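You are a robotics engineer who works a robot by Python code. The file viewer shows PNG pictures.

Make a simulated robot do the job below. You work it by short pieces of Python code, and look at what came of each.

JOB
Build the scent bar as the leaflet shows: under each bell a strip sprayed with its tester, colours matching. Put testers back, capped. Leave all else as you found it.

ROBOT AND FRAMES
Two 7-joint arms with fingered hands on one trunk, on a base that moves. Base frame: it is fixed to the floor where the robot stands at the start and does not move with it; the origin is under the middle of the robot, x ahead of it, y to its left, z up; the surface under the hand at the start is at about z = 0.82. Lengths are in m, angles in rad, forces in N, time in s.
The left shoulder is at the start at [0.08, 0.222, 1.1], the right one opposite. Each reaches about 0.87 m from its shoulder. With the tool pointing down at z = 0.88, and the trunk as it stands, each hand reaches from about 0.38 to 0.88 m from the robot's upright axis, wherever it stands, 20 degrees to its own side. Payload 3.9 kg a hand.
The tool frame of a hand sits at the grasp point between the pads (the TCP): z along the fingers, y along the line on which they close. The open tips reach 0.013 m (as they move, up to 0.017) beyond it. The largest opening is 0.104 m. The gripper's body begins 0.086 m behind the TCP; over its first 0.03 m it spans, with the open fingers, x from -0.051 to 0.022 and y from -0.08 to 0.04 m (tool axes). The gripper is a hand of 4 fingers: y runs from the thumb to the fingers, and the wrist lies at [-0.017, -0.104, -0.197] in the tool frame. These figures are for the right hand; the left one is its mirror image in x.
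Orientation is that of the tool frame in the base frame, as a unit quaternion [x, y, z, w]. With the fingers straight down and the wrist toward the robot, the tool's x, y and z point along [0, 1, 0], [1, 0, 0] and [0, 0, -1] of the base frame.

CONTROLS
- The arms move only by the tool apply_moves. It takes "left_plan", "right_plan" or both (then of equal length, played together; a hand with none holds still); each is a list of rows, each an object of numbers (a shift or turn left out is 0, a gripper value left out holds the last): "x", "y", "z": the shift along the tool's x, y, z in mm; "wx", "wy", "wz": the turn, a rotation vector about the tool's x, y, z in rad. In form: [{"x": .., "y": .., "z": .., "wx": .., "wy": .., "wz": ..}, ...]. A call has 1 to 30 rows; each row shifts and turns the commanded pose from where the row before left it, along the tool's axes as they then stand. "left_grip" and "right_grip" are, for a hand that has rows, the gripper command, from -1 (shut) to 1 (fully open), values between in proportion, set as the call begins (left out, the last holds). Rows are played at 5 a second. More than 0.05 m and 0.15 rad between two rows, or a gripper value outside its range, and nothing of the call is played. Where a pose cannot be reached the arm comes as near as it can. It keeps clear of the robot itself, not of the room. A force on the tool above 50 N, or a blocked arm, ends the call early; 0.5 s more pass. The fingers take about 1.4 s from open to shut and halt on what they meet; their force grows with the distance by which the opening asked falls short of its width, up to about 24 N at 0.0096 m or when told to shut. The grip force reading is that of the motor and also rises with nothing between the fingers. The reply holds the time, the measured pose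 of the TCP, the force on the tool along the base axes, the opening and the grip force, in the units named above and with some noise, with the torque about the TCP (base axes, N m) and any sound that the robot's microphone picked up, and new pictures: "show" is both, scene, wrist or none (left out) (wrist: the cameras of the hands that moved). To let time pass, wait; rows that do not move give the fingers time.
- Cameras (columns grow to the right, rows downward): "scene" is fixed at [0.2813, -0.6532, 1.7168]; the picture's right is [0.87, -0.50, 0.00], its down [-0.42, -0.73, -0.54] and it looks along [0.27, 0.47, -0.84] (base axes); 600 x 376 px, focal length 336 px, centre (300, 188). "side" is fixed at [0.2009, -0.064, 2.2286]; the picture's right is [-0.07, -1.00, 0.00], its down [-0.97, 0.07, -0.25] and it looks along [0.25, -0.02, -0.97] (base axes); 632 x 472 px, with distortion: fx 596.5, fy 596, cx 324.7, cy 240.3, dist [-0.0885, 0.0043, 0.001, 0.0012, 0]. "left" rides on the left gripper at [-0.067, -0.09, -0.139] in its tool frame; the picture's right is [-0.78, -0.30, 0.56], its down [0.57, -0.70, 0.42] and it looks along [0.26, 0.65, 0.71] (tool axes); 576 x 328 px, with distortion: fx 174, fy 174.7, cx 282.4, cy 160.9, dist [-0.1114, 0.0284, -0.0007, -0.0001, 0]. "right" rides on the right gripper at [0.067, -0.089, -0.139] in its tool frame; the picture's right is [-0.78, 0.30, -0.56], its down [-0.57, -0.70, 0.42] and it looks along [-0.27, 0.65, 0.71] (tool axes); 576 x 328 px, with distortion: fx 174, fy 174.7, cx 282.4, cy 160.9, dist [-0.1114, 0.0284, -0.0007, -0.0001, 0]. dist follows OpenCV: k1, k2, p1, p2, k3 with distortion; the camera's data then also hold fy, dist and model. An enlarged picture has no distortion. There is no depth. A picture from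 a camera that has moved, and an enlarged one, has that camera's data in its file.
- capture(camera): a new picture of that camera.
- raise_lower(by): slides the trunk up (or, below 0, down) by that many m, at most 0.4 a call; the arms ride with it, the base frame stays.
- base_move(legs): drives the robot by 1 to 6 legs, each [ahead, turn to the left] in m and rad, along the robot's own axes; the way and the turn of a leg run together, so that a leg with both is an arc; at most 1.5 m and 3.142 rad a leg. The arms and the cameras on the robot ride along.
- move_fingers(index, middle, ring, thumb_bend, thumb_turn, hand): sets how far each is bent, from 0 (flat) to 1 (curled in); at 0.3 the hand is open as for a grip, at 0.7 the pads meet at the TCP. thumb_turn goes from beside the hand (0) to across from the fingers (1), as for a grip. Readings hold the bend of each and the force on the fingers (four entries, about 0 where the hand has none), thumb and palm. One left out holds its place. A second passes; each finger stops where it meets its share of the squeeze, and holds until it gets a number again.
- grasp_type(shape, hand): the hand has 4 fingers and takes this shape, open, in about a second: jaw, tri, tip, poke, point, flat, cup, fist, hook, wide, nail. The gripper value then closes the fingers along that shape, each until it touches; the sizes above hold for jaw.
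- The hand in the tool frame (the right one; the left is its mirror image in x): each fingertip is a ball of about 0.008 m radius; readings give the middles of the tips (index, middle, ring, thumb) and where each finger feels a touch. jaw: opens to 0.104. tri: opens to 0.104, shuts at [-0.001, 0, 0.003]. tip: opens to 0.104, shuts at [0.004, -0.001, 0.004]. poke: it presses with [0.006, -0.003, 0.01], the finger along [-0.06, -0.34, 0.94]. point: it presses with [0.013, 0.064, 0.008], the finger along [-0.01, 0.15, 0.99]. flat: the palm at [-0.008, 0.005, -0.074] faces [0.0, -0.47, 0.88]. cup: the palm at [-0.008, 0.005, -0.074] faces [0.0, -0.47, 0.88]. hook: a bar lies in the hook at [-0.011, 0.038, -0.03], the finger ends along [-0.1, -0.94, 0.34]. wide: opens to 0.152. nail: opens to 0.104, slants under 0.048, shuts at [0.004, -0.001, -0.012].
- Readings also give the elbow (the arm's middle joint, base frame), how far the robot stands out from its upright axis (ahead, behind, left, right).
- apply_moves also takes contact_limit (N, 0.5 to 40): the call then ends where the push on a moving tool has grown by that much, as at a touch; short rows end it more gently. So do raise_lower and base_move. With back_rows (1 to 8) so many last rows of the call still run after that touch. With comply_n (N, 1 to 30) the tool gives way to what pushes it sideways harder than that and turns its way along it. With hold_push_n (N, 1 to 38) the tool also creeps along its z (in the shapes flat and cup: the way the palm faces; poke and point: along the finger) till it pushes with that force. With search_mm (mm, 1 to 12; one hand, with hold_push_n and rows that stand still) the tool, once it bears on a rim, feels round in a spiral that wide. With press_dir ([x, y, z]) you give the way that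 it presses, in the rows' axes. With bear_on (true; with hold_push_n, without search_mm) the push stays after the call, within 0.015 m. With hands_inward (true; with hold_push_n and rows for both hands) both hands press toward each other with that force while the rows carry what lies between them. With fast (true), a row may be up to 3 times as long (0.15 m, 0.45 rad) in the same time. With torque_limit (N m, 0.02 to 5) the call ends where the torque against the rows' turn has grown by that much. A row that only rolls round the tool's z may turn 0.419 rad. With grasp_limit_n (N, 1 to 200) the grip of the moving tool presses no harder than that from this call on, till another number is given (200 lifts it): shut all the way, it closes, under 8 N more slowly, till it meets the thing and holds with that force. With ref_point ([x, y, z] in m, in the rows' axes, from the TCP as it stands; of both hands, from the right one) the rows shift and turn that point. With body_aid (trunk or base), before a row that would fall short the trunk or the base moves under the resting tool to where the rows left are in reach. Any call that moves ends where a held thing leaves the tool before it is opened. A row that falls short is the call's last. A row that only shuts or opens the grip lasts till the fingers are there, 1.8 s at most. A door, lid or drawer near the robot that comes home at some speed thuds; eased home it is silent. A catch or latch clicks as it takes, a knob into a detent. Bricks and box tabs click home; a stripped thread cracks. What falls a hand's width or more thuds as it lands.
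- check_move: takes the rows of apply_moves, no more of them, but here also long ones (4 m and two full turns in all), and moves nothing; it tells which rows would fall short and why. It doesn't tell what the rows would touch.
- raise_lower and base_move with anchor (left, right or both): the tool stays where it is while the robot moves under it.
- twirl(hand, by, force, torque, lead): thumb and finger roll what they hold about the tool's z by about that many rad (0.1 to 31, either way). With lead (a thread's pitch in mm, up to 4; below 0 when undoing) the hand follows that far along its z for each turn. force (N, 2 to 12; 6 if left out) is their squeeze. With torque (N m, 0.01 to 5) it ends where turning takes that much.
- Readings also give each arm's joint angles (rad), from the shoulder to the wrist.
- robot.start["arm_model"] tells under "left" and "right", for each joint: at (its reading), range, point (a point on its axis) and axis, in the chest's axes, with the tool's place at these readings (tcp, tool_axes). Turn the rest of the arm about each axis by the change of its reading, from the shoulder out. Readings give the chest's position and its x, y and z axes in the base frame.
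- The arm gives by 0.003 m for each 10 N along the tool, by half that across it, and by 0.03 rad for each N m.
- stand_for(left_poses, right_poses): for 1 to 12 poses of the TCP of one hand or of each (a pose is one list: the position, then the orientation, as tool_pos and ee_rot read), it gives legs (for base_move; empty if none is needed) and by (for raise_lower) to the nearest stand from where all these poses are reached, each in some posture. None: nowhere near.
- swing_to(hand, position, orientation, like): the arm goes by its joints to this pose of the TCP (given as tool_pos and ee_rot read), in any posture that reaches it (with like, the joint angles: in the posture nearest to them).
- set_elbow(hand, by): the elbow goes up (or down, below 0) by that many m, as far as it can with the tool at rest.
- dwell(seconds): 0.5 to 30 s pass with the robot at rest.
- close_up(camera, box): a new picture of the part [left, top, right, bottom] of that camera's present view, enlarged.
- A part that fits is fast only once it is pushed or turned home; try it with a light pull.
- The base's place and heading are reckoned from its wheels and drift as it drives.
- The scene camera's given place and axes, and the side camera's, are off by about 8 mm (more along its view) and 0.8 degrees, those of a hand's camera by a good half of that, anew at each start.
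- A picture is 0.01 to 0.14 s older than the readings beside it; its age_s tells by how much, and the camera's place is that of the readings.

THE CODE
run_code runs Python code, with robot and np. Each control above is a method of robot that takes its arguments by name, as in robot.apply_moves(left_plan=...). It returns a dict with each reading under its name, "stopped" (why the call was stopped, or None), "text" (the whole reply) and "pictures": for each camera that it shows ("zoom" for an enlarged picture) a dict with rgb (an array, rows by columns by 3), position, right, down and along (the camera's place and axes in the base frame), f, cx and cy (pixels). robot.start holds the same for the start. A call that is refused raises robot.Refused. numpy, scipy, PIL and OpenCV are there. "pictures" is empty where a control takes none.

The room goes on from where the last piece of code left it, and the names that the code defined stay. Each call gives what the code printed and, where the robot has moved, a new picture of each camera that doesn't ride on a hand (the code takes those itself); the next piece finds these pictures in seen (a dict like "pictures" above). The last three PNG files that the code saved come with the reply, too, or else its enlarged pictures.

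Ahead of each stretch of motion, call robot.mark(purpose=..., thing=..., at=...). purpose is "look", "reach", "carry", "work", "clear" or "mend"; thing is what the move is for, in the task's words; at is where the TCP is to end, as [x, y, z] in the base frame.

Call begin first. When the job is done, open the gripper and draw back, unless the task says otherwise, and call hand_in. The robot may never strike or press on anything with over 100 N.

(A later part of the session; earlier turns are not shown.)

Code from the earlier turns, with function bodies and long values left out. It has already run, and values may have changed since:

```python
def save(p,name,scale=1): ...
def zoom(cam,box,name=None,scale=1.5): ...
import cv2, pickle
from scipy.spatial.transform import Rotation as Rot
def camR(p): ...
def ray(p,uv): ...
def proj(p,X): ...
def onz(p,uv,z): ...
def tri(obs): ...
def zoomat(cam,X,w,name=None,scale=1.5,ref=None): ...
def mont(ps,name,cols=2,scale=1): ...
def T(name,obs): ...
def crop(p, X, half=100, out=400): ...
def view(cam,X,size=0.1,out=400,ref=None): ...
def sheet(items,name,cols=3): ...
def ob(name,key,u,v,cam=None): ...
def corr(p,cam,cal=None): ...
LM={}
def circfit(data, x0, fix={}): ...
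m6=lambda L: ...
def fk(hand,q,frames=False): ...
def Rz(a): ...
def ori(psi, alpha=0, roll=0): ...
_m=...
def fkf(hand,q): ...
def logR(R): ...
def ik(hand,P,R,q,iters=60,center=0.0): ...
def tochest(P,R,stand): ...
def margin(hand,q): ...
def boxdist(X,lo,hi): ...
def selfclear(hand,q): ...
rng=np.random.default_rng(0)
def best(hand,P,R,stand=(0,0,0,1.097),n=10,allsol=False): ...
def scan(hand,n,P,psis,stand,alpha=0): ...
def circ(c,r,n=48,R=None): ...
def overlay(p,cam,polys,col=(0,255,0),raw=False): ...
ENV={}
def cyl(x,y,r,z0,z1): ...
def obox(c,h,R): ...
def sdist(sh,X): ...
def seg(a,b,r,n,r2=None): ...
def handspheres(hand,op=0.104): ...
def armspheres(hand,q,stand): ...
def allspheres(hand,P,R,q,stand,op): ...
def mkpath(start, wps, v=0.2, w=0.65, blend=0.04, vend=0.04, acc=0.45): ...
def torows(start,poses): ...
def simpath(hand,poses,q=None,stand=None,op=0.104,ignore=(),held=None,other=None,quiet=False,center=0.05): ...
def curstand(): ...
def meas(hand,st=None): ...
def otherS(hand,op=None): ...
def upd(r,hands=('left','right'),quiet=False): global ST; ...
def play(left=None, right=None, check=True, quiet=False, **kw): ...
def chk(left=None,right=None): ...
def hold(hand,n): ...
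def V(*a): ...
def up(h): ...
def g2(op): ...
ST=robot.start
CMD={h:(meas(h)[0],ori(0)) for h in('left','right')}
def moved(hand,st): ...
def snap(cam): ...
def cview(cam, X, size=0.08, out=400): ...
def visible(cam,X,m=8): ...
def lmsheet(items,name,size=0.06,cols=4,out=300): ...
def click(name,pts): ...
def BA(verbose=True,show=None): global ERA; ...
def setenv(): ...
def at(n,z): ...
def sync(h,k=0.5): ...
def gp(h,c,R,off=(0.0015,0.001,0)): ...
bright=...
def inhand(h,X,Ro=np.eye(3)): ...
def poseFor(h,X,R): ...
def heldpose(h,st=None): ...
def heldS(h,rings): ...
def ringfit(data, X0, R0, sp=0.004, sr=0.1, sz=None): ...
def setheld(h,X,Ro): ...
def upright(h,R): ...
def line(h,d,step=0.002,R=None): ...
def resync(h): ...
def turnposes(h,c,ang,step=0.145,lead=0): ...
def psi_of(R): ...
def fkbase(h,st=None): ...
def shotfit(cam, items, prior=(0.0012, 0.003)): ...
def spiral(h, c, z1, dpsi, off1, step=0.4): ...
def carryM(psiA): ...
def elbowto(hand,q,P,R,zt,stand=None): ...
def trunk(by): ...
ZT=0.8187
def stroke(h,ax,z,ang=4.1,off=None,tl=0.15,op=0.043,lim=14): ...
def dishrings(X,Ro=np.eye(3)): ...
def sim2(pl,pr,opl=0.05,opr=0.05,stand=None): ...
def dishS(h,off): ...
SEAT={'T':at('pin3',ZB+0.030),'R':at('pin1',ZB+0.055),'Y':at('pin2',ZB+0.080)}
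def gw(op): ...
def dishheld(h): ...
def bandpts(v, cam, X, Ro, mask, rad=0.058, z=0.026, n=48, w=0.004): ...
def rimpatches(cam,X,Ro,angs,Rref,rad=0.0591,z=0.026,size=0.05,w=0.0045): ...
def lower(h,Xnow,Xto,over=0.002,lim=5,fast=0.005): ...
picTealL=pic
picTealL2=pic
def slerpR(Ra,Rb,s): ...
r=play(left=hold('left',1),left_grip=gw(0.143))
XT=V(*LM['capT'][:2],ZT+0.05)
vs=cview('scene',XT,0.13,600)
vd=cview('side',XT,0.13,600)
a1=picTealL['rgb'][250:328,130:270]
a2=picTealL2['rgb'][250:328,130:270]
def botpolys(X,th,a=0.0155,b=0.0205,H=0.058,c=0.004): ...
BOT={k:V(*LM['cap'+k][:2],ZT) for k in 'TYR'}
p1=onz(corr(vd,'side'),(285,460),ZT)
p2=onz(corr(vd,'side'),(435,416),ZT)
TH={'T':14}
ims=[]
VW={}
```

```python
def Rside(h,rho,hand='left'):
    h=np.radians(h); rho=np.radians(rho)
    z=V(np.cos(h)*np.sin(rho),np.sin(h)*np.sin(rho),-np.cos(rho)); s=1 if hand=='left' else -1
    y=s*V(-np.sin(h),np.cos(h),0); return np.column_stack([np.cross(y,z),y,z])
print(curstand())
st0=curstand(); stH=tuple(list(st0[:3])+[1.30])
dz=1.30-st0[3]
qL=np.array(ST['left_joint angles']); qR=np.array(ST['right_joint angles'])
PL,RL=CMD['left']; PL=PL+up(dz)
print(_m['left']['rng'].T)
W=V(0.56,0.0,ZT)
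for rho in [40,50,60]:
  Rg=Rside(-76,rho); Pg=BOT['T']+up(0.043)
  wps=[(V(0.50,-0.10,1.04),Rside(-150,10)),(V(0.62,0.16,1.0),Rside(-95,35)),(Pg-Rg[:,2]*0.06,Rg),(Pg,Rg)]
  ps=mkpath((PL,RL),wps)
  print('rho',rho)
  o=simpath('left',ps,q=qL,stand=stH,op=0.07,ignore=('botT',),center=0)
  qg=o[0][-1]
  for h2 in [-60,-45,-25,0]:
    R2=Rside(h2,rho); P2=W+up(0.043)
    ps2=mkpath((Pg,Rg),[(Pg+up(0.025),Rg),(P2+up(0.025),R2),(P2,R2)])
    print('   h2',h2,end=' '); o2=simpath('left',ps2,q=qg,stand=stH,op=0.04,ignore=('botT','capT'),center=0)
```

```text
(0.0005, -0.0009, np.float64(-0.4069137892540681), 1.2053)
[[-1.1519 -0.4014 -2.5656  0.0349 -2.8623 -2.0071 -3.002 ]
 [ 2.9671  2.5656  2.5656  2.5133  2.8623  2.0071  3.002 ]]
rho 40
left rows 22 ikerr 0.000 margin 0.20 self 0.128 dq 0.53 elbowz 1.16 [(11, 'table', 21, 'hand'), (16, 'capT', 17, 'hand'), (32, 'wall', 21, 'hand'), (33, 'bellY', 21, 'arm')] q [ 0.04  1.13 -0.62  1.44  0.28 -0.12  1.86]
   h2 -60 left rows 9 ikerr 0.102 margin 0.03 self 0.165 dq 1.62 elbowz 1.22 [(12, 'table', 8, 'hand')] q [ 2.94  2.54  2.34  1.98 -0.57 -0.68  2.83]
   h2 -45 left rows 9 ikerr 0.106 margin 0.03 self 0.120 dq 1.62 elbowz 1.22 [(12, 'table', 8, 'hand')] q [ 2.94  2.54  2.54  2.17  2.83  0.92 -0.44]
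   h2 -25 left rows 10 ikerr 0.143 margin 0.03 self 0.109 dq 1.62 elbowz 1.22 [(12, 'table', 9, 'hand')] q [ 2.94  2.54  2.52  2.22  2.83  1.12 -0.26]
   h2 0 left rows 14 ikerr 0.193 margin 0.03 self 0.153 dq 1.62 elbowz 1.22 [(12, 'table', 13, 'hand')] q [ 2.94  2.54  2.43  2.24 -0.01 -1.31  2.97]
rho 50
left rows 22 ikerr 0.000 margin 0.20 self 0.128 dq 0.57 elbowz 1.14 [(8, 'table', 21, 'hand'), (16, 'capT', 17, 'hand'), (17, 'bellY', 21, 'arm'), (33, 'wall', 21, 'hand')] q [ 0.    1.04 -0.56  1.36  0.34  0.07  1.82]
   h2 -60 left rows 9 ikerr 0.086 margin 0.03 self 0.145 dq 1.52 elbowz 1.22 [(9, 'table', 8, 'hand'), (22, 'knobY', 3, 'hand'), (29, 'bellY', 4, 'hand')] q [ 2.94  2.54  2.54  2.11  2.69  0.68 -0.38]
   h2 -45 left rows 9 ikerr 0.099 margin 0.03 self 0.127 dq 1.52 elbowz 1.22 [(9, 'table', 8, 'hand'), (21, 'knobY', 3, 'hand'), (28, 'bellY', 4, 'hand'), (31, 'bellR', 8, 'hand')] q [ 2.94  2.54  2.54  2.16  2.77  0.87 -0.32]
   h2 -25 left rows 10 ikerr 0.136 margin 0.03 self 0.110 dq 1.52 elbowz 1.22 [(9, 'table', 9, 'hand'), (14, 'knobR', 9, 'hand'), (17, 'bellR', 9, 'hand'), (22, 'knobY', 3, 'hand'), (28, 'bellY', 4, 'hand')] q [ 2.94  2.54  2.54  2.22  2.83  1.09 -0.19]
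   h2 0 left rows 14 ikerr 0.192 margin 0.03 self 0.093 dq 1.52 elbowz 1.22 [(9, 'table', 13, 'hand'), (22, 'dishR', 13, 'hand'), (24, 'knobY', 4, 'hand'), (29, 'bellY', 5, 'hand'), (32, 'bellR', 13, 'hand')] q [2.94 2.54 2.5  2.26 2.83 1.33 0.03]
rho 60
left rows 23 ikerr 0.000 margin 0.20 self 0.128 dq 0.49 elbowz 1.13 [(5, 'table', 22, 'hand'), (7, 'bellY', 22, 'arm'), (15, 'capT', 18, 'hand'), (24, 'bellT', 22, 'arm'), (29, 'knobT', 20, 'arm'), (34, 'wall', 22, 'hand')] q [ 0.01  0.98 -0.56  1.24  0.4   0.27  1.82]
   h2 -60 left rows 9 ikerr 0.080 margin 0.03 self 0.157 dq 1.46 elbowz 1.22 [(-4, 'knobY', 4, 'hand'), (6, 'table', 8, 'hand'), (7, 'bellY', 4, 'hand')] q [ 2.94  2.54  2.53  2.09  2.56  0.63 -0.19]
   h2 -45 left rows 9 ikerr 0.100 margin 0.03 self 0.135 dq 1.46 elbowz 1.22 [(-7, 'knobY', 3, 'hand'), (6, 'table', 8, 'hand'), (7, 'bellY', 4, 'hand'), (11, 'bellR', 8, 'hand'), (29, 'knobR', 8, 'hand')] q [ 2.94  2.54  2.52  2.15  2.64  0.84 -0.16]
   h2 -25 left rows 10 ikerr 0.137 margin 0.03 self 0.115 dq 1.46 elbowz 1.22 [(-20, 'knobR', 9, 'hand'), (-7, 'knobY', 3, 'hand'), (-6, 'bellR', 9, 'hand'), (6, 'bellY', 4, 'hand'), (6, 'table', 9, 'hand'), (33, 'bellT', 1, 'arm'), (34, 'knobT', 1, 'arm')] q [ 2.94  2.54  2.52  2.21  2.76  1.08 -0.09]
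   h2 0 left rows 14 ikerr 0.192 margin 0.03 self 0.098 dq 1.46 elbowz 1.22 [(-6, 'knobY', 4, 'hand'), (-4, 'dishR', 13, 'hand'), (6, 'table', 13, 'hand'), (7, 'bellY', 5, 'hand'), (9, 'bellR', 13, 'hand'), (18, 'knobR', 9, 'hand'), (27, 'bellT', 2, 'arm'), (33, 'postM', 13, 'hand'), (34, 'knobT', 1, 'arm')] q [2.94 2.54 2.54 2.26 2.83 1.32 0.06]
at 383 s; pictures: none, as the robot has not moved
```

```python
for h1,rho in [(-76,40),(-76,45),(14,40),(14,50)]:
  Rg=Rside(h1,rho); Pg=BOT['T']+up(0.043)
  if h1<0: wps=[(V(0.52,-0.08,1.04),Rside(-135,15)),(V(0.63,0.15,1.0),Rside(-85,30)),(Pg-Rg[:,2]*0.06,Rg),(Pg,Rg)]
  else: wps=[(V(0.52,-0.08,1.04),Rside(-110,10)),(V(0.60,0.10,1.0),Rside(-30,25)),(Pg-Rg[:,2]*0.06,Rg),(Pg,Rg)]
  ps=mkpath((PL,RL),wps)
  print('h1',h1,'rho',rho)
  o=simpath('left',ps,q=qL,stand=stH,op=0.07,ignore=('botT',),center=0)
  qg=o[0]
  for h2 in [-100,-75,-50,-25,0]:
    R2=Rside(h2,rho); P2=W+up(0.043)
    ps2=mkpath((Pg,Rg),[(Pg+up(0.025),Rg),(P2+up(0.025),R2),(P2,R2)])
    print('   h2',h2,end=' '); o2=simpath('left',ps2,q=qg,stand=stH,op=0.04,ignore=('botT','capT'),center=0)
```

```text
h1 -76 rho 40
left rows 22 ikerr 0.000 margin 0.03 self 0.128 dq 0.35 elbowz 1.17 [(11, 'table', 21, 'hand'), (16, 'capT', 17, 'hand'), (32, 'wall', 21, 'hand')] q [ 0.07  1.14 -0.65  1.26 -0.65  0.06  2.81]
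   h2 -100 left rows 9 ikerr 0.000 margin 0.12 self 0.182 dq 0.09 elbowz 1.18 [(-9, 'knobY', 8, 'arm'), (12, 'table', 8, 'hand'), (19, 'bellY', 8, 'arm')] q [ 0.19  1.21 -0.98  1.67 -0.79 -0.08  2.81]
   h2 -75 left rows 9 ikerr 0.000 margin 0.04 self 0.180 dq 0.14 elbowz 1.18 [(12, 'table', 8, 'hand'), (18, 'knobY', 4, 'arm'), (35, 'bellY', 8, 'arm')] q [ 0.27  1.2  -1.2   1.88 -0.49 -0.7   2.81]
   h2 -50 left rows 9 ikerr 0.000 margin 0.03 self 0.148 dq 0.25 elbowz 1.14 [(12, 'table', 8, 'hand'), (19, 'knobY', 3, 'arm'), (29, 'bellR', 8, 'arm')] q [ 0.3   1.01 -1.23  1.92 -0.33 -1.23  2.89]
   h2 -25 left rows 10 ikerr 0.000 margin 0.03 self 0.127 dq 0.30 elbowz 1.08 [(-6, 'knobR', 9, 'arm'), (12, 'table', 9, 'hand'), (19, 'knobY', 3, 'arm'), (22, 'bellR', 9, 'arm')] q [ 0.29  0.73 -1.13  1.8  -0.26 -1.65  2.97]
   h2 0 left rows 14 ikerr 0.000 margin 0.03 self 0.064 dq 0.26 elbowz 1.03 [(4, 'dishR', 13, 'arm'), (10, 'knobR', 13, 'arm'), (12, 'table', 13, 'hand'), (20, 'knobY', 3, 'arm'), (30, 'bellR', 13, 'arm')] q [ 0.23  0.31 -0.84  1.52 -0.42 -1.9   2.97]
h1 -76 rho 45
left rows 22 ikerr 0.000 margin 0.03 self 0.128 dq 0.43 elbowz 1.13 [(9, 'table', 21, 'hand'), (16, 'capT', 17, 'hand'), (33, 'wall', 21, 'hand')] q [-0.    1.01 -0.47  1.21 -0.66  0.16  2.7 ]
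   h2 -100 left rows 9 ikerr 0.000 margin 0.21 self 0.172 dq 0.09 elbowz 1.14 [(-25, 'knobY', 8, 'arm'), (3, 'bellY', 8, 'arm'), (10, 'table', 8, 'hand')] q [ 0.01  1.07 -0.74  1.61 -0.82  0.06  2.73]
   h2 -75 left rows 9 ikerr 0.000 margin 0.10 self 0.174 dq 0.14 elbowz 1.15 [(4, 'knobY', 4, 'arm'), (10, 'table', 8, 'hand'), (21, 'bellY', 8, 'arm')] q [ 0.07  1.11 -0.97  1.82 -0.62 -0.58  2.81]
   h2 -50 left rows 9 ikerr 0.000 margin 0.05 self 0.134 dq 0.25 elbowz 1.11 [(4, 'knobY', 3, 'arm'), (10, 'table', 8, 'hand'), (18, 'bellR', 8, 'arm'), (30, 'bellY', 3, 'arm')] q [ 0.11  0.92 -1.05  1.87 -0.51 -1.14  2.86]
   h2 -25 left rows 10 ikerr 0.000 margin 0.03 self 0.110 dq 0.31 elbowz 1.06 [(-22, 'knobR', 9, 'arm'), (4, 'knobY', 3, 'arm'), (6, 'bellR', 9, 'arm'), (10, 'table', 9, 'hand'), (30, 'bellY', 3, 'arm')] q [ 0.19  0.67 -1.05  1.76 -0.43 -1.59  2.97]
   h2 0 left rows 14 ikerr 0.000 margin 0.03 self 0.053 dq 0.27 elbowz 1.02 [(-8, 'dishR', 13, 'arm'), (-5, 'knobR', 13, 'arm'), (6, 'knobY', 4, 'arm'), (10, 'table', 13, 'hand'), (15, 'bellR', 13, 'arm'), (30, 'bellY', 4, 'arm')] q [ 0.16  0.24 -0.77  1.47 -0.61 -1.82  2.97]
h1 14 rho 40
left rows 31 ikerr 0.000 margin 0.03 self 0.109 dq 0.29 elbowz 1.08 [(11, 'table', 30, 'hand'), (23, 'capT', 30, 'hand')] q [ 0.38  0.58 -0.64  1.24 -0.12 -1.67  2.97]
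   h2 -100 left rows 19 ikerr 0.000 margin 0.05 self 0.112 dq 0.12 elbowz 1.08 [(0, 'knobY', 18, 'arm'), (12, 'table', 18, 'hand'), (18, 'bellY', 18, 'arm')] q [ 0.12  1.17 -0.92  1.73 -0.37 -0.13  2.34]
   h2 -75 left rows 16 ikerr 0.000 margin 0.05 self 0.112 dq 0.11 elbowz 1.08 [(12, 'table', 15, 'hand')] q [ 0.04  1.07 -0.91  1.87 -0.43 -0.66  2.54]
   h2 -50 left rows 12 ikerr 0.000 margin 0.05 self 0.112 dq 0.12 elbowz 1.08 [(12, 'table', 11, 'hand'), (22, 'bellR', 11, 'arm'), (31, 'knobR', 11, 'arm')] q [ 0.08  0.87 -0.97  1.89 -0.43 -1.18  2.68]
   h2 -25 left rows 9 ikerr 0.000 margin 0.05 self 0.109 dq 0.12 elbowz 1.06 [(-8, 'knobR', 8, 'arm'), (12, 'table', 8, 'hand'), (20, 'bellR', 8, 'arm')] q [ 0.17  0.62 -0.98  1.77 -0.39 -1.61  2.84]
   h2 0 left rows 9 ikerr 0.000 margin 0.03 self 0.064 dq 0.09 elbowz 1.03 [(4, 'dishR', 8, 'arm'), (10, 'knobR', 8, 'arm'), (12, 'table', 8, 'hand'), (30, 'bellR', 8, 'arm')] q [ 0.23  0.31 -0.84  1.52 -0.42 -1.9   2.97]
h1 14 rho 50
left rows 32 ikerr 0.000 margin 0.03 self 0.076 dq 0.29 elbowz 1.04 [(8, 'table', 31, 'hand'), (24, 'capT', 31, 'hand')] q [ 0.27  0.36 -0.39  1.15 -0.57 -1.53  2.97]
   h2 -100 left rows 19 ikerr 0.000 margin 0.07 self 0.078 dq 0.12 elbowz 1.04 [(-31, 'knobY', 18, 'arm'), (-12, 'bellY', 18, 'arm'), (9, 'table', 18, 'hand')] q [-0.06  0.98 -0.65  1.59 -0.58  0.12  2.44]
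   h2 -75 left rows 16 ikerr 0.000 margin 0.07 self 0.078 dq 0.11 elbowz 1.04 [(9, 'table', 15, 'hand'), (19, 'bellY', 15, 'arm')] q [-0.18  0.85 -0.64  1.76 -0.68 -0.4   2.6 ]
   h2 -50 left rows 12 ikerr 0.000 margin 0.07 self 0.078 dq 0.12 elbowz 1.03 [(1, 'bellR', 11, 'arm'), (9, 'table', 11, 'hand'), (31, 'knobR', 7, 'arm'), (34, 'bellY', 5, 'hand')] q [-0.16  0.67 -0.72  1.8  -0.74 -0.93  2.71]
   h2 -25 left rows 9 ikerr 0.000 margin 0.07 self 0.061 dq 0.12 elbowz 1.03 [(-41, 'knobR', 8, 'arm'), (-13, 'bellR', 8, 'arm'), (9, 'table', 8, 'hand')] q [-0.06  0.41 -0.76  1.67 -0.79 -1.38  2.82]
   h2 0 left rows 9 ikerr 0.000 margin 0.03 self 0.028 dq 0.09 elbowz 1.01 [(-16, 'dishR', 8, 'arm'), (-15, 'knobR', 8, 'arm'), (0, 'bellR', 8, 'arm'), (9, 'table', 8, 'hand'), (31, 'postM', 8, 'arm')] q [ 0.08  0.13 -0.67  1.42 -0.83 -1.71  2.97]
at 383 s; pictures: none, as the robot has not moved
```

```python
X,r_=handspheres('left',0.05); print(np.round(np.c_[X,r_],3))
X,r_=armspheres('left',qL,curstand()); print(np.round(np.c_[X,r_],3))
```

```text
[[-0.009  0.033  0.003  0.008]
 [-0.01   0.037 -0.008  0.009]
 [-0.011  0.041 -0.019  0.01 ]
 [-0.011  0.044 -0.03   0.011]
 [-0.011  0.044 -0.03   0.011]
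 [-0.012  0.038 -0.047  0.012]
 [-0.012  0.031 -0.063  0.012]
 [-0.013  0.025 -0.08   0.013]
 [ 0.011  0.033  0.003  0.008]
 [ 0.011  0.037 -0.008  0.009]
 [ 0.011  0.041 -0.019  0.01 ]
 [ 0.012  0.044 -0.03   0.011]
 [ 0.012  0.044 -0.03   0.011]
 [ 0.012  0.038 -0.047  0.012]
 [ 0.012  0.031 -0.063  0.012]
 [ 0.012  0.025 -0.08   0.013]
 [ 0.032  0.033  0.003  0.008]
 [ 0.033  0.037 -0.008  0.009]
 [ 0.034  0.041 -0.019  0.01 ]
 [ 0.035  0.044 -0.03   0.011]
 [ 0.035  0.044 -0.03   0.011]
 [ 0.035  0.038 -0.047  0.012]
 [ 0.036  0.031 -0.063  0.012]
 [ 0.037  0.025 -0.08   0.013]
 [-0.    -0.033  0.003  0.008]
 [-0.    -0.035 -0.01   0.009]
 [-0.    -0.037 -0.022  0.011]
 [-0.    -0.039 -0.035  0.012]
 [-0.    -0.039 -0.035  0.012]
 [-0.    -0.039 -0.055  0.013]
 [-0.    -0.038 -0.075  0.014]
 [-0.    -0.038 -0.095  0.015]
 [-0.002  0.018 -0.098  0.022]
 [-0.002 -0.005 -0.11   0.024]
 [-0.002 -0.027 -0.123  0.026]
 [-0.002 -0.05  -0.135  0.028]
 [ 0.03   0.018 -0.098  0.022]
 [ 0.03  -0.005 -0.11   0.024]
 [ 0.03  -0.027 -0.123  0.026]
 [ 0.03  -0.05  -0.135  0.028]
 [ 0.017 -0.065 -0.145  0.043]
 [ 0.017 -0.085 -0.172  0.044]
 [ 0.017 -0.105 -0.198  0.046]
 [ 0.017 -0.125 -0.225  0.047]
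 [-0.067 -0.089 -0.139  0.02 ]
 [-0.039 -0.084 -0.145  0.016]
 [-0.01  -0.08  -0.15   0.012]]
[[ 0.255  0.159  1.207  0.052]
 [ 0.321  0.146  1.196  0.054]
 [ 0.387  0.133  1.184  0.056]
 [ 0.453  0.119  1.173  0.058]
 [ 0.453  0.119  1.173  0.058]
 [ 0.456  0.064  1.163  0.052]
 [ 0.46   0.008  1.154  0.046]
 [ 0.46   0.008  1.154  0.046]
 [ 0.449 -0.048  1.146  0.044]
 [ 0.438 -0.105  1.139  0.043]
 [ 0.427 -0.161  1.131  0.042]
 [ 0.415 -0.217  1.124  0.04 ]
 [ 0.415 -0.217  1.124  0.042]
 [ 0.472 -0.226  1.102  0.042]]
at 383 s; pictures: none, as the robot has not moved
```

```python
def Rdown(h,rho,hand='left'):
    # index finger low; fingers lean toward heading h
    return Rside(h,rho,'right' if hand=='left' else 'left')
def envclear(S,ignore=()):
    X,rr=S[0],S[1]; w=(9,None)
    for k,sh in ENV.items():
        if k in ignore: continue
        d=(sdist(sh,X)-rr).min()
        if d<w[0]: w=(d,k)
    return w
def apart(S1,S2): return (np.linalg.norm(S1[0][:,None]-S2[0][None],axis=2)-S1[1][:,None]-S2[1][None]).min()
def pathS(hand,poses,q,stand,op):
    out=[]; err=0
    for p in poses:
        q,e=ik(hand,*tochest(*p,stand),q,15,0); err=max(err,e); out.append((q,allspheres(hand,*p,q,stand,op)))
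    return out,err
rho=45
Rg=Rdown(14,rho); Pg=BOT['T']+up(0.036)
print(psi_of(Rg))
wps=[(V(0.50,-0.08,1.04),ori(-90,0,0)),(V(0.62,0.14,0.98),Rdown(14,30)),(Pg-Rg[:,2]*0.06,Rg),(Pg,Rg)]
ps=mkpath((PL,RL),wps)
o=simpath('left',ps,q=qL,stand=stH,op=0.07,ignore=('botT',),center=0); qg=o[0]
LS={}
for Wx,Wy in [(0.56,0.0),(0.58,0.03)]:
  for h2 in [0,20,40,60]:
    R2=Rdown(h2,rho); P2=V(Wx,Wy,ZT+0.036)
    ps2=mkpath((Pg,Rg),[(Pg+up(0.025),Rg),(P2+up(0.025),R2),(P2,R2)])
    print(Wx,Wy,'h2',h2,end=' '); o2=simpath('left',ps2,q=qg,stand=stH,op=0.04,ignore=('botT','capT'),center=0)
    LS[Wx,h2]=allspheres('left',P2,R2,o2[0],stH,0.04)
for Wx,Wy in [(0.56,0.0),(0.58,0.03)]:
  for psi in [20,40,60,80,100,120]:
    for al in [0,15]:
        P=V(Wx,Wy,0.909); R=ori(psi,al,0)
        s=best('right',P,R,stH,8,True)
        if not s: print(Wx,psi,al,'none'); continue
        q=s[0][1]; S=allspheres('right',P,R,q,stH,0.021); Su=allspheres('right',P+up(0.045),R,q,stH,0.021)
        print(Wx,psi,al,'m %.2f'%s[0][0],np.round(q,2),'env %.3f %s'%envclear(S,('botT','capT')),'apart',[round(apart(S,LS[Wx,h2]),3) for h2 in [0,20,40,60]])
```

```text
-76.0
left rows 20 ikerr 0.000 margin 0.20 self 0.128 dq 0.52 elbowz 1.16 [(3, 'bellY', 19, 'hand'), (16, 'capT', 19, 'hand'), (18, 'knobY', 17, 'hand'), (19, 'table', 19, 'hand')] q [ 0.05  1.1  -0.62  1.37 -0.68  0.05  0.76]
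0.56 0.0 h2 0 left rows 9 ikerr 0.000 margin 0.62 self 0.178 dq 0.10 elbowz 1.17 [(4, 'knobY', 2, 'hand'), (14, 'bellY', 0, 'hand'), (20, 'table', 8, 'hand'), (28, 'lbox', 8, 'hand')] q [ 0.24  1.17 -1.11  1.83 -0.67 -0.36  0.74]
0.56 0.0 h2 20 left rows 9 ikerr 0.000 margin 0.55 self 0.162 dq 0.16 elbowz 1.15 [(9, 'knobY', 2, 'hand'), (11, 'bellR', 8, 'hand'), (14, 'bellY', 0, 'hand'), (20, 'table', 8, 'hand'), (25, 'lbox', 8, 'hand')] q [ 0.3   1.06 -1.2   1.88 -0.5  -0.81  0.74]
0.56 0.0 h2 40 left rows 9 ikerr 0.000 margin 0.58 self 0.149 dq 0.25 elbowz 1.12 [(-8, 'bellR', 8, 'hand'), (13, 'knobR', 8, 'arm'), (14, 'bellY', 0, 'hand'), (20, 'knobY', 1, 'hand'), (20, 'lbox', 8, 'hand'), (20, 'table', 8, 'hand')] q [ 0.36  0.89 -1.23  1.85 -0.38 -1.21  0.82]
0.56 0.0 h2 60 left rows 10 ikerr 0.000 margin 0.45 self 0.126 dq 0.29 elbowz 1.09 [(4, 'knobR', 9, 'arm'), (13, 'bellY', 0, 'hand'), (13, 'lbox', 8, 'hand'), (20, 'table', 9, 'hand'), (21, 'knobY', 2, 'arm'), (22, 'bellR', 9, 'hand'), (32, 'leaflet', 8, 'hand')] q [ 0.43  0.72 -1.22  1.73 -0.27 -1.53  0.93]
0.58 0.03 h2 0 left rows 9 ikerr 0.000 margin 0.67 self 0.181 dq 0.09 elbowz 1.17 [(0, 'knobY', 3, 'hand'), (12, 'bellY', 0, 'hand'), (20, 'table', 8, 'hand')] q [ 0.15  1.19 -0.98  1.77 -0.74 -0.23  0.78]
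0.58 0.03 h2 20 left rows 9 ikerr 0.000 margin 0.58 self 0.174 dq 0.15 elbowz 1.16 [(8, 'knobY', 2, 'hand'), (12, 'bellY', 0, 'hand'), (20, 'table', 8, 'hand')] q [ 0.26  1.13 -1.15  1.86 -0.51 -0.71  0.78]
0.58 0.03 h2 40 left rows 9 ikerr 0.000 margin 0.59 self 0.158 dq 0.25 elbowz 1.13 [(11, 'bellR', 8, 'hand'), (12, 'bellY', 0, 'hand'), (15, 'knobY', 2, 'hand'), (20, 'table', 8, 'hand')] q [ 0.34  0.98 -1.2   1.85 -0.37 -1.12  0.83]
0.58 0.03 h2 60 left rows 10 ikerr 0.000 margin 0.53 self 0.137 dq 0.28 elbowz 1.11 [(13, 'bellY', 0, 'hand'), (17, 'knobR', 9, 'arm'), (20, 'table', 9, 'hand'), (22, 'knobY', 2, 'hand'), (23, 'bellR', 9, 'arm'), (23, 'lbox', 9, 'hand')] q [ 0.42  0.8  -1.19  1.75 -0.25 -1.46  0.93]
0.56 20 0 m 0.58 [ 1.36  0.18 -1.76  1.4   0.69 -0.73  1.25] env 0.042 lbox apart [np.float64(-0.014), np.float64(-0.011), np.float64(-0.01), np.float64(-0.028)]
0.56 20 15 m 0.51 [ 0.67  0.11 -1.22  1.43  0.03 -0.8   0.84] env 0.042 lbox apart [np.float64(-0.025), np.float64(-0.026), np.float64(-0.045), np.float64(-0.06)]
0.56 40 0 m 0.55 [ 1.03  0.15 -1.33  1.34  0.8  -0.82  0.37] env 0.052 lbox apart [np.float64(-0.014), np.float64(-0.014), np.float64(-0.011), np.float64(-0.01)]
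0.56 40 15 m 0.69 [ 0.97  0.29 -1.45  1.44  0.48 -0.48  0.66] env 0.053 lbox apart [np.float64(-0.022), np.float64(-0.025), np.float64(-0.026), np.float64(-0.05)]
0.56 60 0 m 0.57 [ 1.31  0.17 -1.55  1.24  1.47 -0.6  -0.15] env 0.057 lbox apart [np.float64(-0.012), np.float64(-0.014), np.float64(-0.014), np.float64(-0.011)]
0.56 60 15 m 0.66 [ 1.22  0.26 -1.7   1.03 -0.59  0.34  1.83] env 0.054 lbox apart [np.float64(-0.018), np.float64(-0.022), np.float64(-0.025), np.float64(-0.026)]
0.56 80 0 m 0.41 [ 1.16  0.01 -1.19  0.97  1.55 -0.97 -0.84] env 0.051 lbox apart [np.float64(-0.007), np.float64(-0.012), np.float64(-0.014), np.float64(-0.014)]
0.56 80 15 m 0.49 [ 1.26  0.09 -1.78  0.69 -0.29  0.77  1.41] env 0.044 lbox apart [np.float64(-0.01), np.float64(-0.018), np.float64(-0.022), np.float64(-0.025)]
0.56 100 0 none
0.56 100 15 none
0.56 120 0 none
0.56 120 15 none
0.58 20 0 m 0.44 [ 1.21  0.03 -1.56  1.21  0.67 -0.82  1.02] env 0.070 lbox apart [np.float64(-0.014), np.float64(-0.011), np.float64(-0.01), np.float64(-0.02)]
0.58 20 15 m 0.47 [ 0.86  0.07 -1.37  1.28  0.08 -0.75  1.05] env 0.071 lbox apart [np.float64(-0.025), np.float64(-0.026), np.float64(-0.036), np.float64(-0.073)]
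0.58 40 0 m 0.43 [ 1.13  0.03 -1.39  1.17  0.89 -0.75  0.38] env 0.079 table apart [np.float64(-0.014), np.float64(-0.014), np.float64(-0.011), np.float64(-0.01)]
0.58 40 15 m 0.54 [ 0.95  0.14 -1.38  1.3   0.54 -0.51  0.54] env 0.075 table apart [np.float64(-0.022), np.float64(-0.025), np.float64(-0.026), np.float64(-0.05)]
0.58 60 0 m 0.40 [ 1.24  0.   -1.4   1.03  1.41 -0.71 -0.27] env 0.073 leaflet apart [np.float64(-0.012), np.float64(-0.014), np.float64(-0.014), np.float64(-0.011)]
0.58 60 15 m 0.53 [ 1.07  0.13 -1.31  1.18  1.4  -0.51 -0.4 ] env 0.065 leaflet apart [np.float64(-0.018), np.float64(-0.022), np.float64(-0.025), np.float64(-0.026)]
0.58 80 0 m 0.18 [ 1.26 -0.22 -1.11  0.6   1.6  -0.99 -0.99] env 0.054 leaflet apart [np.float64(-0.007), np.float64(-0.012), np.float64(-0.014), np.float64(-0.014)]
0.58 80 15 m 0.28 [ 1.11 -0.12 -0.95  0.71  1.68 -0.96 -1.19] env 0.036 leaflet apart [np.float64(-0.01), np.float64(-0.018), np.float64(-0.022), np.float64(-0.025)]
0.58 100 0 none
0.58 100 15 none
0.58 120 0 none
0.58 120 15 none
at 383 s; pictures: none, as the robot has not moved
```

```python
def HS(hand,P,R,op):
    X,r=handspheres(hand,op); return P+X@R.T,r
W=V(0.55,0.0,ZT)
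def sepLR(RL_,zL,RR_,opL=0.041):
    SL=HS('left',W+up(zL),RL_,opL); w=9
    for dz_,op in((0,0.045),(0,0.021),(0.045,0.021)):
        w=min(w,apart(SL,HS('right',V(W[0],W[1],0.908+dz_),RR_,op)))
    capS=(np.array([W+up(z) for z in np.linspace(0.07,0.135,6)]),np.full(6,0.0105))
    return w,apart(SL,capS)
for name,f_,zL,hs,op in [('down',Rdown,0.024,[0,20,40],0.041),('up',Rside,0.043,[-100,-75,-60],0.031)]:
    for rho in [45,55,65]:
        for h2 in hs:
            s=''
            for psi in [20,45,70]:
                for ro in [0,-20,20]:
                    s+=' %3d'%(1000*sepLR(f_(h2,rho),zL,ori(psi,0,ro),op)[0])
                s+=' |'
            print(name,rho,'h2 %4d'%h2,s,'cap %d'%(1000*sepLR(f_(h2,rho),zL,ori(0,0,0),op)[1]),'env %.3f %s'%envclear(HS('left',W+up(zL),f_(h2,rho),op+0.025),('botT','capT')))
print(ori(45,0,20)[:,2])
```

```text
down 45 h2    0  -17 -27 -16 | -16 -19 -15 | -12 -15  -9 | cap 13 env 0.007 table
down 45 h2   20  -16 -20 -19 | -17 -18 -18 | -14 -18 -16 | cap 13 env 0.002 bellR
down 45 h2   40  -13  -4 -18 | -15 -29 -20 | -15 -18 -18 | cap 13 env -0.020 bellR
down 55 h2    0   -3  -2  -5 |  -7  -7  -7 |  -7  -6  -7 | cap 17 env 0.006 table
down 55 h2   20    0   1  -2 |  -4  -3  -5 |  -7  -8  -6 | cap 17 env -0.004 bellR
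down 55 h2   40    2  10  -3 |   0   0  -3 |  -4  -4  -6 | cap 17 env -0.032 bellR
down 65 h2    0    4   3   3 |   0   0   0 |   1   2   1 | cap 16 env 0.002 table
down 65 h2   20   12  11   5 |   2   2   2 |  -1  -1  -1 | cap 16 env -0.005 bellR
down 65 h2   40    7  16   0 |  10   9   7 |   1   1   2 | cap 16 env -0.033 bellR
up 45 h2 -100  -10 -14  -7 |  -9  -9 -12 | -16  -7 -14 | cap 12 env 0.010 table
up 45 h2  -75   -5  -9  -5 | -10 -14  -7 |  -9  -9 -12 | cap 12 env 0.010 table
up 45 h2  -60    0 -15   1 |  -8  -9  -7 |  -9 -15  -9 | cap 12 env 0.010 table
up 55 h2 -100   -3  -3  -1 |  -2   0  -6 |  -9   0 -12 | cap 12 env -0.005 knobY
up 55 h2  -75    1  -5   2 |  -3  -3  -1 |  -2   0  -6 | cap 12 env 0.006 table
up 55 h2  -60    4   3   7 |  -1  -6   0 |  -1  -3  -1 | cap 12 env 0.006 table
up 65 h2 -100    3   2   5 |   4   6  -1 |   0   6  -7 | cap 13 env -0.037 knobY
up 65 h2  -75    6  -3   8 |   3   2   5 |   4   6  -1 | cap 13 env -0.005 bellY
up 65 h2  -60    9   7  12 |   5   3   7 |   4   2   3 | cap 13 env 0.004 table
[-0.2418  0.2418 -0.9397]
at 383 s; pictures: none, as the robot has not moved
```

```python
_hs0=handspheres
SHAPE={'left':'jaw','right':'jaw'}
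def handspheres(hand,op=0.104):
    X,r=_hs0(hand,op); X=X.copy(); s=1 if hand=='left' else -1
    if SHAPE[hand]=='tri':
        X[16:24]=np.array([(0.033,-0.005,-0.048),(0.033,0.003,-0.042),(0.034,0.012,-0.038),(0.034,0.022,-0.036),(0.035,0.028,-0.042),(0.035,0.028,-0.055),(0.036,0.027,-0.068),(0.037,0.025,-0.08)])*V(s,1,1)
    if SHAPE[hand]=='ringout':
        X[16:24]=_hs0(hand,0.075)[0][16:24]
    return X,r
SHAPE['left']='tri'
def sepLR(RL_,zL,RR_,opL=0.041,back=0.005,det=False):
    hz=RL_[:,2].copy(); hz[2]=0; hz/=np.linalg.norm(hz)
    SL=HS('left',W+up(zL)-hz*back,RL_,opL); w=(9,)
    for dz_,op in((0,0.04),(0,0.021),(0.045,0.021)):
        SR=HS('right',V(W[0],W[1],0.909+dz_),RR_,op)
        D=np.linalg.norm(SL[0][:,None]-SR[0][None],axis=2)-SL[1][:,None]-SR[1][None]
        w=min(w,(D.min(),np.unravel_index(D.argmin(),D.shape),dz_))
    return w
for name,f_,zL,hs,op in [('down',Rdown,0.025,[0,20,40],0.041),('up',Rside,0.027,[-100,-75,-60],0.031)]:
    for rho in [45,55,65]:
        for h2 in hs:
            s=''
            for psi in [20,45,70]:
                for ro in [0,-20,20]:
                    s+=' %3d'%(1000*sepLR(f_(h2,rho),zL,ori(psi,0,ro),op)[0])
                s+=' |'
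            print(name,rho,'h2 %4d'%h2,s,'env %.3f %s'%envclear(HS('left',W+up(zL),f_(h2,rho),op+0.025),('botT','capT')),sepLR(f_(h2,rho),zL,ori(45,0,0),op)[1:])
```

```text
down 45 h2    0  -12 -26 -14 | -13 -13 -12 | -10 -10 -10 | env 0.008 table ((np.int64(22), np.int64(25)), 0)
down 45 h2   20  -10 -16 -14 | -11 -18 -14 | -13 -14 -12 | env 0.002 bellR ((np.int64(36), np.int64(27)), 0)
down 45 h2   40  -10 -10 -12 |  -9 -24 -14 | -12 -14 -12 | env -0.019 bellR ((np.int64(36), np.int64(27)), 0)
down 55 h2    0   -4  -4  -5 |  -6  -6  -6 |  -5  -4  -5 | env 0.007 table ((np.int64(21), np.int64(24)), 0)
down 55 h2   20   -6  -5  -6 |  -4  -4  -4 |  -7  -7  -6 | env -0.004 bellR ((np.int64(18), np.int64(24)), 0)
down 55 h2   40   -6  -7  -6 |  -5  -5  -5 |  -5  -4  -4 | env -0.032 bellR ((np.int64(17), np.int64(24)), 0)
down 65 h2    0   -2  -2  -1 |  -2  -1  -2 |   2   3   2 | env 0.003 table ((np.int64(19), np.int64(24)), 0)
down 65 h2   20   -2  -2  -1 |  -2  -2  -2 |  -1  -1  -1 | env -0.005 bellR ((np.int64(18), np.int64(24)), 0)
down 65 h2   40    0   0   0 |  -2  -2  -2 |  -2  -2  -2 | env -0.033 bellR ((np.int64(17), np.int64(24)), 0)
up 45 h2 -100    2   0   3 |   3   0   2 |   1   2  -8 | env 0.009 bellY ((np.int64(7), np.int64(2)), 0)
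up 45 h2  -75    7   4   9 |   2   0   3 |   3   0   2 | env 0.009 table ((np.int64(6), np.int64(0)), 0)
up 45 h2  -60   13   0  14 |   5   4   6 |   2  -1   3 | env 0.009 table ((np.int64(5), np.int64(0)), 0)
up 55 h2 -100   12  10  13 |  12  11  10 |   8  12   0 | env -0.021 knobY ((np.int64(6), np.int64(0)), 0)
up 55 h2  -75   16   3  17 |  12  10  13 |  12  11  10 | env 0.006 bellY ((np.int64(5), np.int64(0)), 0)
up 55 h2  -60   21  20  22 |  13   4  15 |  11  10  12 | env 0.008 table ((np.int64(5), np.int64(0)), 0)
up 65 h2 -100   19  18  22 |  21  19  15 |  16  22   8 | env -0.053 knobY ((np.int64(5), np.int64(8)), 0)
up 65 h2  -75   23  12  26 |  19  18  22 |  21  19  15 | env -0.013 bellY ((np.int64(5), np.int64(0)), 0)
up 65 h2  -60   26  19  29 |  21  20  23 |  19  17  20 | env 0.000 table ((np.int64(5), np.int64(0)), 0)
at 383 s; pictures: none, as the robot has not moved
```

```python
def family(hand,P,R,stand,op,ignore=(),n=14):
    Pc,Rc=tochest(P,R,stand); rg=_m[hand]['rng']; out={}
    for k in range(n):
        q0=rg[:,0]+(rg[:,1]-rg[:,0])*rng.uniform(0.1,0.9,7); q0[:4]=V(rng.uniform(0,1.5),rng.uniform(0.2,1.4),rng.uniform(-1.8,-0.5),1.6)
        q,e=ik(hand,Pc,Rc,q0,60,0)
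        if e>1e-3: continue
        for zt in np.arange(1.08,1.42,0.05):
            q2=elbowto(hand,q,P,R,zt,stand); ez=fkf(hand,q2)[2][3][2]+stand[3]
            if abs(ez-zt)>0.01 or q2[2]>0.3: continue
            key=(round(zt,2),int(np.sign(q2[5])))
            if key not in out: out[key]=q2
    for key in sorted(out):
        q=out[key]; S=allspheres(hand,P,R,q,stand,op); d,kk=envclear(S,tuple(ignore)+('table',))
        print('  ',key,np.round(q,2),'m %.2f self %.3f env %.3f %s'%(margin(hand,q),selfclear(hand,q),d,kk))
    return out
rho=50
print('T home'); fT=family('left',BOT['T']+up(0.028),Rside(-76,rho),stH,0.06,('botT',),6)
for h2 in [-75,-60]:
    print('W',h2); fW=family('left',W+up(0.028),Rside(h2,rho),stH,0.06,('botT',),6)
```

```text
T home
   (np.float64(1.08), -1) [-0.06  0.72 -0.05  1.43  1.23 -0.39  0.52] m 1.09 self 0.137 env 0.019 capT
   (np.float64(1.08), 1) [-0.02  0.73 -0.13  1.06 -0.99  0.38  2.73] m 0.28 self 0.139 env 0.006 knobT
   (np.float64(1.13), -1) [-0.01  0.98 -0.4   1.43  1.26 -0.13  0.81] m 1.08 self 0.166 env 0.019 capT
   (np.float64(1.13), 1) [ 0.01  0.98 -0.55  1.25  0.11  0.12  1.99] m 1.01 self 0.165 env 0.009 bellY
   (np.float64(1.18), -1) [ 0.18  1.21 -0.7   1.41  2.26 -0.01  0.1 ] m 0.60 self 0.183 env 0.019 capT
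   (np.float64(1.23), -1) [ 0.57  1.29 -1.32  1.1  -2.29 -0.33 -1.31] m 0.57 self 0.183 env 0.019 capT
   (np.float64(1.23), 1) [ 0.53  1.33 -1.33  1.46  1.86  0.31  0.77] m 1.00 self 0.185 env 0.019 capT
   (np.float64(1.28), -1) [ 1.19  1.1  -2.56  1.04 -1.39 -0.75 -1.5 ] m 0.01 self 0.167 env 0.019 capT
   (np.float64(1.28), 1) [ 1.12  1.21 -2.25  1.43  2.03  0.66  1.04] m 0.32 self 0.173 env 0.019 capT
W -75
   (np.float64(1.08), -1) [-0.25  0.74 -0.56  1.73 -0.7  -0.35  2.49] m 0.51 self 0.134 env 0.017 bellY
   (np.float64(1.08), 1) [-0.27  0.71 -0.24  1.81 -2.9   0.35 -1.62] m -0.04 self 0.133 env 0.017 bellY
   (np.float64(1.13), -1) [-0.03  1.02 -0.87  1.72 -0.88 -0.48  3.01] m -0.01 self 0.167 env 0.001 bellY
   (np.float64(1.18), 1) [ 0.22  1.19 -0.95  1.96  2.77  0.63 -0.43] m 0.09 self 0.180 env 0.017 bellY
   (np.float64(1.23), 1) [ 0.68  1.25 -1.51  1.98  2.68  0.8  -0.06] m 0.18 self 0.179 env 0.017 bellY
   (np.float64(1.28), 1) [ 1.21  1.08 -2.16  1.96  2.69  1.01  0.32] m 0.17 self 0.164 env 0.017 bellY
W -60
   (np.float64(1.08), -1) [-0.15  0.79 -0.76  1.77 -0.78 -0.74  2.79] m 0.22 self 0.126 env 0.025 rail
   (np.float64(1.08), 1) [-0.19  0.77 -0.43  1.97  2.81  0.73 -0.89] m 0.05 self 0.125 env 0.038 bellY
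   (np.float64(1.13), 1) [ 0.08  1.02 -0.79  1.99  2.78  0.9  -0.51] m 0.08 self 0.144 env 0.038 bellY
   (np.float64(1.18), 1) [ 0.42  1.14 -1.19  1.99  2.8   1.03 -0.23] m 0.06 self 0.149 env 0.038 bellY
at 383 s; pictures: none, as the robot has not moved
```

```python
STR={}
for k in 'RYT':
    far=(LM['s'+k+'a']+LM['s'+k+'b'])/2; near=(LM['s'+k+'c']+LM['s'+k+'d'])/2; STR[k]=(near,far)
    print(k,near,far,np.degrees(np.arctan2(*(far-near)[[1,0]])))
u=V(np.cos(np.radians(3.7)),np.sin(np.radians(3.7)),0)
for zt in [1.22,1.26,1.30,1.34]:
    st=tuple(list(st0[:3])+[zt]); s=''
    for k in 'RYT':
        P=STR[k][0]+u*0.013+up(0.003)
        for dz_ in (0,0.05):
            b=best('left',P+up(dz_),ori(-86.3,0,0),st,6); s+=' %s%s'%(k,'%.2f'%b[0] if b else '--')
    print(zt,s)
for zt in [1.26,1.30]:
    st=tuple(list(st0[:3])+[zt])
    scan('right','Y',BOT['Y']+up(0.09),[-220,-190,-160,-130,-100,-70,-40,-10,20,50,80,110,140],st)
    scan('right','R',BOT['R']+up(0.09),[-220,-190,-160,-130,-100,-70,-40,-10,20,50,80,110,140],st)
```

```text
R [0.2589 0.2961 0.8371] [0.3388 0.3015 0.8383] 3.849313664443515
Y [0.2655 0.1962 0.8365] [0.3454 0.2016 0.8383] 3.8942124732829515
T [0.2722 0.0965 0.8366] [0.352  0.1015 0.8383] 3.614803618590482
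1.22  R0.17 R0.15 Y0.11 Y0.13 T0.11 T--
1.26  R0.28 R0.16 Y0.05 Y0.14 T0.26 T0.13
1.3  R0.27 R0.18 Y0.11 Y0.14 T0.32 T0.23
1.34  R0.40 R0.37 Y0.37 Y0.18 T0.38 T0.33
right Y z1.26  -220: --  -190:0.14 -160:0.13 -130:0.23 -100:0.41  -70:0.59  -40:0.73  -10:0.62   20:0.72   50:0.67   80:1.02  110:0.67  140:0.41
right R z1.26  -220: --  -190: --  -160: --  -130:0.32 -100:0.53  -70:0.75  -40:0.68  -10:0.79   20:0.86   50:0.96   80:0.23  110: --   140: -- 
right Y z1.30  -220:0.32 -190:0.17 -160:0.03 -130:0.24 -100:0.41  -70:0.56  -40:0.67  -10:0.69   20:0.71   50:0.75   80:0.93  110:0.74  140:0.38
right R z1.30  -220: --  -190: --  -160: --  -130:0.36 -100:0.57  -70:0.75  -40:0.78  -10:0.78   20:0.44   50:0.88   80:0.66  110: --   140: --
at 383 s; pictures: none, as the robot has not moved
```

```python
PR,RR=CMD['right']; PR=PR+up(dz)
W=BOT['Y'].copy()
for rho in [45,50,55]:
    s=''
    for psi in [-20,0,20,45,80]:
        for ro in [0,20]:
            s+=' %3d'%(1000*sepLR(Rside(-100,rho),0.027,ori(psi,0,ro),0.041,0.003)[0])
        s+=' |'
    print(rho,s,'env %.3f %s'%envclear(HS('left',W+up(0.027),Rside(-100,rho),0.07),('botY','capY','table')))
print('left family'); fY=family('left',W+up(0.028),Rside(-100,50),stH,0.06,('botY',),6)
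C=W+up(0.09)
for psi0,psif in [(-160,20),(-100,-280),(-130,50),(-180,0)]:
    wps=[(V(0.42,-0.40,1.08),ori((psi0-55)/2,0,0)),(C+up(0.07),ori(psi0,0,0)),(C,ori(psi0,0,0))]
    ps=mkpath((PR,RR),wps)
    print(psi0,psif)
    o=simpath('right',ps,q=qR,stand=stH,op=0.045,ignore=('botY','capY'),center=0)
    ps=[(C,ori(p,0,0)) for p in np.linspace(psi0,psif,22)]
    o=simpath('right',ps,q=o[0],stand=stH,op=0.021,ignore=('botY','capY'),center=0)
```

```text
45   11  13 |   6   6 |   1   2 |   1   2 |  -7 -11 | env 0.031 bellR
50   15  17 |   9  12 |   6   7 |   7   6 |  -1  -6 | env 0.026 bellR
55   19  21 |  13  15 |  11  12 |  12   8 |   3  -3 | env 0.020 bellR
left family
   (np.float64(1.08), -1) [ 0.14  0.75 -0.97  1.65 -0.55 -0.27  2.37] m 0.63 self 0.134 env -0.009 bellR
   (np.float64(1.13), -1) [ 0.42  0.91 -1.28  1.6  -0.91 -0.34  3.03] m -0.03 self 0.150 env 0.020 capY
   (np.float64(1.18), -1) [ 0.79  0.97 -1.72  1.6  -0.99 -0.5  -2.85] m 0.15 self 0.156 env 0.020 capY
   (np.float64(1.23), -1) [ 1.12  0.88 -2.14  1.6  -0.93 -0.68 -2.58] m 0.42 self 0.150 env 0.020 capY
   (np.float64(1.28), -1) [ 1.41  0.66 -2.55  1.6  -0.8  -0.88 -2.3 ] m 0.01 self 0.132 env 0.020 capY
-160 20
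right rows 18 ikerr 0.005 margin 0.03 self 0.040 dq 0.25 elbowz 1.22 [(25, 'dishR', 17, 'hand')] q [ 1.38 -0.25 -1.64  0.06 -1.48  1.86 -0.19]
right rows 22 ikerr 0.005 margin 0.03 self 0.037 dq 0.19 elbowz 1.22 [(19, 'dishR', 6, 'hand')] q [ 1.85  0.42 -2.2   1.57 -2.24  0.27 -1.67]
-100 -280
right rows 18 ikerr 0.000 margin 0.22 self 0.072 dq 0.18 elbowz 1.25 [(16, 'dishR', 17, 'hand')] q [ 1.44  0.06 -1.65  0.9  -1.9   1.7  -0.63]
right rows 22 ikerr 0.009 margin 0.03 self -0.009 dq 0.53 elbowz 1.06 [(19, 'dishR', 1, 'hand')] q [ 0.5  -0.24  0.1   1.21 -2.72  1.71  1.56]
-130 50
right rows 18 ikerr 0.000 margin 0.10 self 0.056 dq 0.22 elbowz 1.23 [(14, 'dishR', 17, 'hand')] q [ 1.41 -0.1  -1.62  0.49 -1.71  1.81 -0.41]
right rows 22 ikerr 0.000 margin 0.03 self 0.056 dq 0.26 elbowz 1.23 [(19, 'dishR', 2, 'hand')] q [ 2.    0.18 -2.54  1.39 -2.08 -0.36 -1.95]
-180 0
right rows 21 ikerr 0.009 margin 0.03 self 0.044 dq 0.34 elbowz 1.21 [(23, 'dishR', 20, 'hand')] q [ 1.37 -0.2  -2.04  0.06 -0.88  1.84  0.09]
right rows 22 ikerr 0.012 margin 0.03 self 0.035 dq 0.58 elbowz 1.21 [(19, 'dishR', 8, 'hand')] q [ 2.16 -0.   -2.46  1.6  -2.36  0.34 -0.71]
at 383 s; pictures: none, as the robot has not moved
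```

```python
for zt in [1.21,1.24,1.27]:
    st=tuple(list(st0[:3])+[zt]); d_=zt-st0[3]
    print('trunk',zt)
    for psi0,psif in [(-160,20),(-145,25)]:
        wps=[(V(0.42,-0.40,1.06),ori((psi0-55)/2,0,0)),(C+up(0.06),ori(psi0,0,0)),(C,ori(psi0,0,0))]
        ps=mkpath((CMD['right'][0]+up(d_),RR),wps)
        o=simpath('right',ps,q=qR,stand=st,op=0.045,ignore=('botY','capY'),center=0)
        ps=[(C,ori(p,0,0)) for p in np.linspace(psi0,psif,22)]
        o=simpath('right',ps,q=o[0],stand=st,op=0.021,ignore=('botY','capY'),center=0)
st=tuple(list(st0[:3])+[1.25])
for k in 'RYT':
    print(k); family('left',STR[k][0]+u*0.013+up(0.003),ori(-86.3,0,0),st,0.04,('rail',),5)
```

```text
trunk 1.21
right rows 18 ikerr 0.000 margin 0.03 self 0.066 dq 0.23 elbowz 1.19 [(25, 'dishR', 17, 'hand')] q [ 1.58 -0.01 -1.77  0.49 -1.18  1.92 -0.01]
right rows 22 ikerr 0.000 margin 0.08 self 0.066 dq 0.29 elbowz 1.19 [(19, 'dishR', 6, 'hand')] q [ 1.93  0.65 -2.08  1.69 -1.78  0.35 -2.21]
right rows 18 ikerr 0.000 margin 0.03 self 0.068 dq 0.21 elbowz 1.20 [(20, 'dishR', 17, 'hand')] q [ 1.6   0.02 -1.71  0.61 -1.35  1.91 -0.18]
right rows 22 ikerr 0.000 margin 0.09 self 0.068 dq 0.35 elbowz 1.20 [(19, 'dishR', 4, 'hand')] q [ 1.85  0.7  -2.03  1.67 -1.66  0.34 -2.48]
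trunk 1.24
right rows 18 ikerr 0.000 margin 0.03 self 0.060 dq 0.23 elbowz 1.20 [(25, 'dishR', 17, 'hand')] q [ 1.5  -0.07 -1.68  0.38 -1.32  1.92 -0.05]
right rows 22 ikerr 0.000 margin 0.09 self 0.060 dq 0.24 elbowz 1.20 [(19, 'dishR', 6, 'hand')] q [ 1.89  0.59 -2.11  1.65 -1.91  0.33 -2.08]
right rows 18 ikerr 0.000 margin 0.03 self 0.064 dq 0.22 elbowz 1.21 [(20, 'dishR', 17, 'hand')] q [ 1.51 -0.03 -1.64  0.52 -1.48  1.91 -0.2 ]
right rows 22 ikerr 0.000 margin 0.10 self 0.064 dq 0.31 elbowz 1.21 [(19, 'dishR', 4, 'hand')] q [ 1.84  0.62 -2.09  1.63 -1.76  0.28 -2.36]
trunk 1.27
right rows 18 ikerr 0.000 margin 0.03 self 0.048 dq 0.24 elbowz 1.21 [(25, 'dishR', 17, 'hand')] q [ 1.43 -0.18 -1.59  0.18 -1.48  1.91 -0.14]
right rows 22 ikerr 0.000 margin 0.09 self 0.048 dq 0.19 elbowz 1.21 [(19, 'dishR', 6, 'hand')] q [ 1.82  0.54 -2.1   1.61 -2.04  0.33 -1.98]
right rows 18 ikerr 0.000 margin 0.04 self 0.056 dq 0.23 elbowz 1.21 [(20, 'dishR', 17, 'hand')] q [ 1.44 -0.1  -1.59  0.41 -1.58  1.89 -0.25]
right rows 22 ikerr 0.000 margin 0.12 self 0.056 dq 0.23 elbowz 1.21 [(19, 'dishR', 4, 'hand')] q [ 1.84  0.54 -2.15  1.58 -1.89  0.22 -2.18]
R
   (np.float64(1.38), 1) [ 0.31  2.16 -1.94  2.33  0.49  0.48 -0.16] m 0.19 self 0.178 env 0.070 bellT
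Y
   (np.float64(1.18), 1) [-1.14  0.78  0.26  2.18 -1.55  0.95  1.56] m 0.01 self 0.113 env 0.090 bellT
   (np.float64(1.38), -1) [-1.07  2.34 -0.21  2.21 -2.03 -0.49  3.01] m -0.00 self 0.113 env 0.094 knobT
T
   (np.float64(1.08), 1) [-0.89  0.48  0.12  2.29 -2.    1.17  1.84] m 0.22 self 0.063 env 0.023 bellR
   (np.float64(1.13), 1) [-0.89  0.84  0.03  2.28 -1.86  0.89  1.99] m 0.23 self 0.063 env 0.023 bellR
   (np.float64(1.18), 1) [-0.86  1.16 -0.07  2.28 -1.75  0.64  2.1 ] m 0.23 self 0.063 env 0.023 bellR
   (np.float64(1.23), 1) [-0.78  1.44 -0.21  2.28 -1.64  0.4   2.17] m 0.23 self 0.063 env 0.023 bellR
   (np.float64(1.28), -1) [-0.2   1.78 -1.07  2.41 -0.58 -0.09  1.17] m 0.10 self 0.063 env 0.023 bellR
   (np.float64(1.28), 1) [-0.33  1.74 -0.75  2.31 -1.45  0.11  2.14] m 0.20 self 0.063 env 0.023 bellR
at 383 s; pictures: none, as the robot has not moved
```

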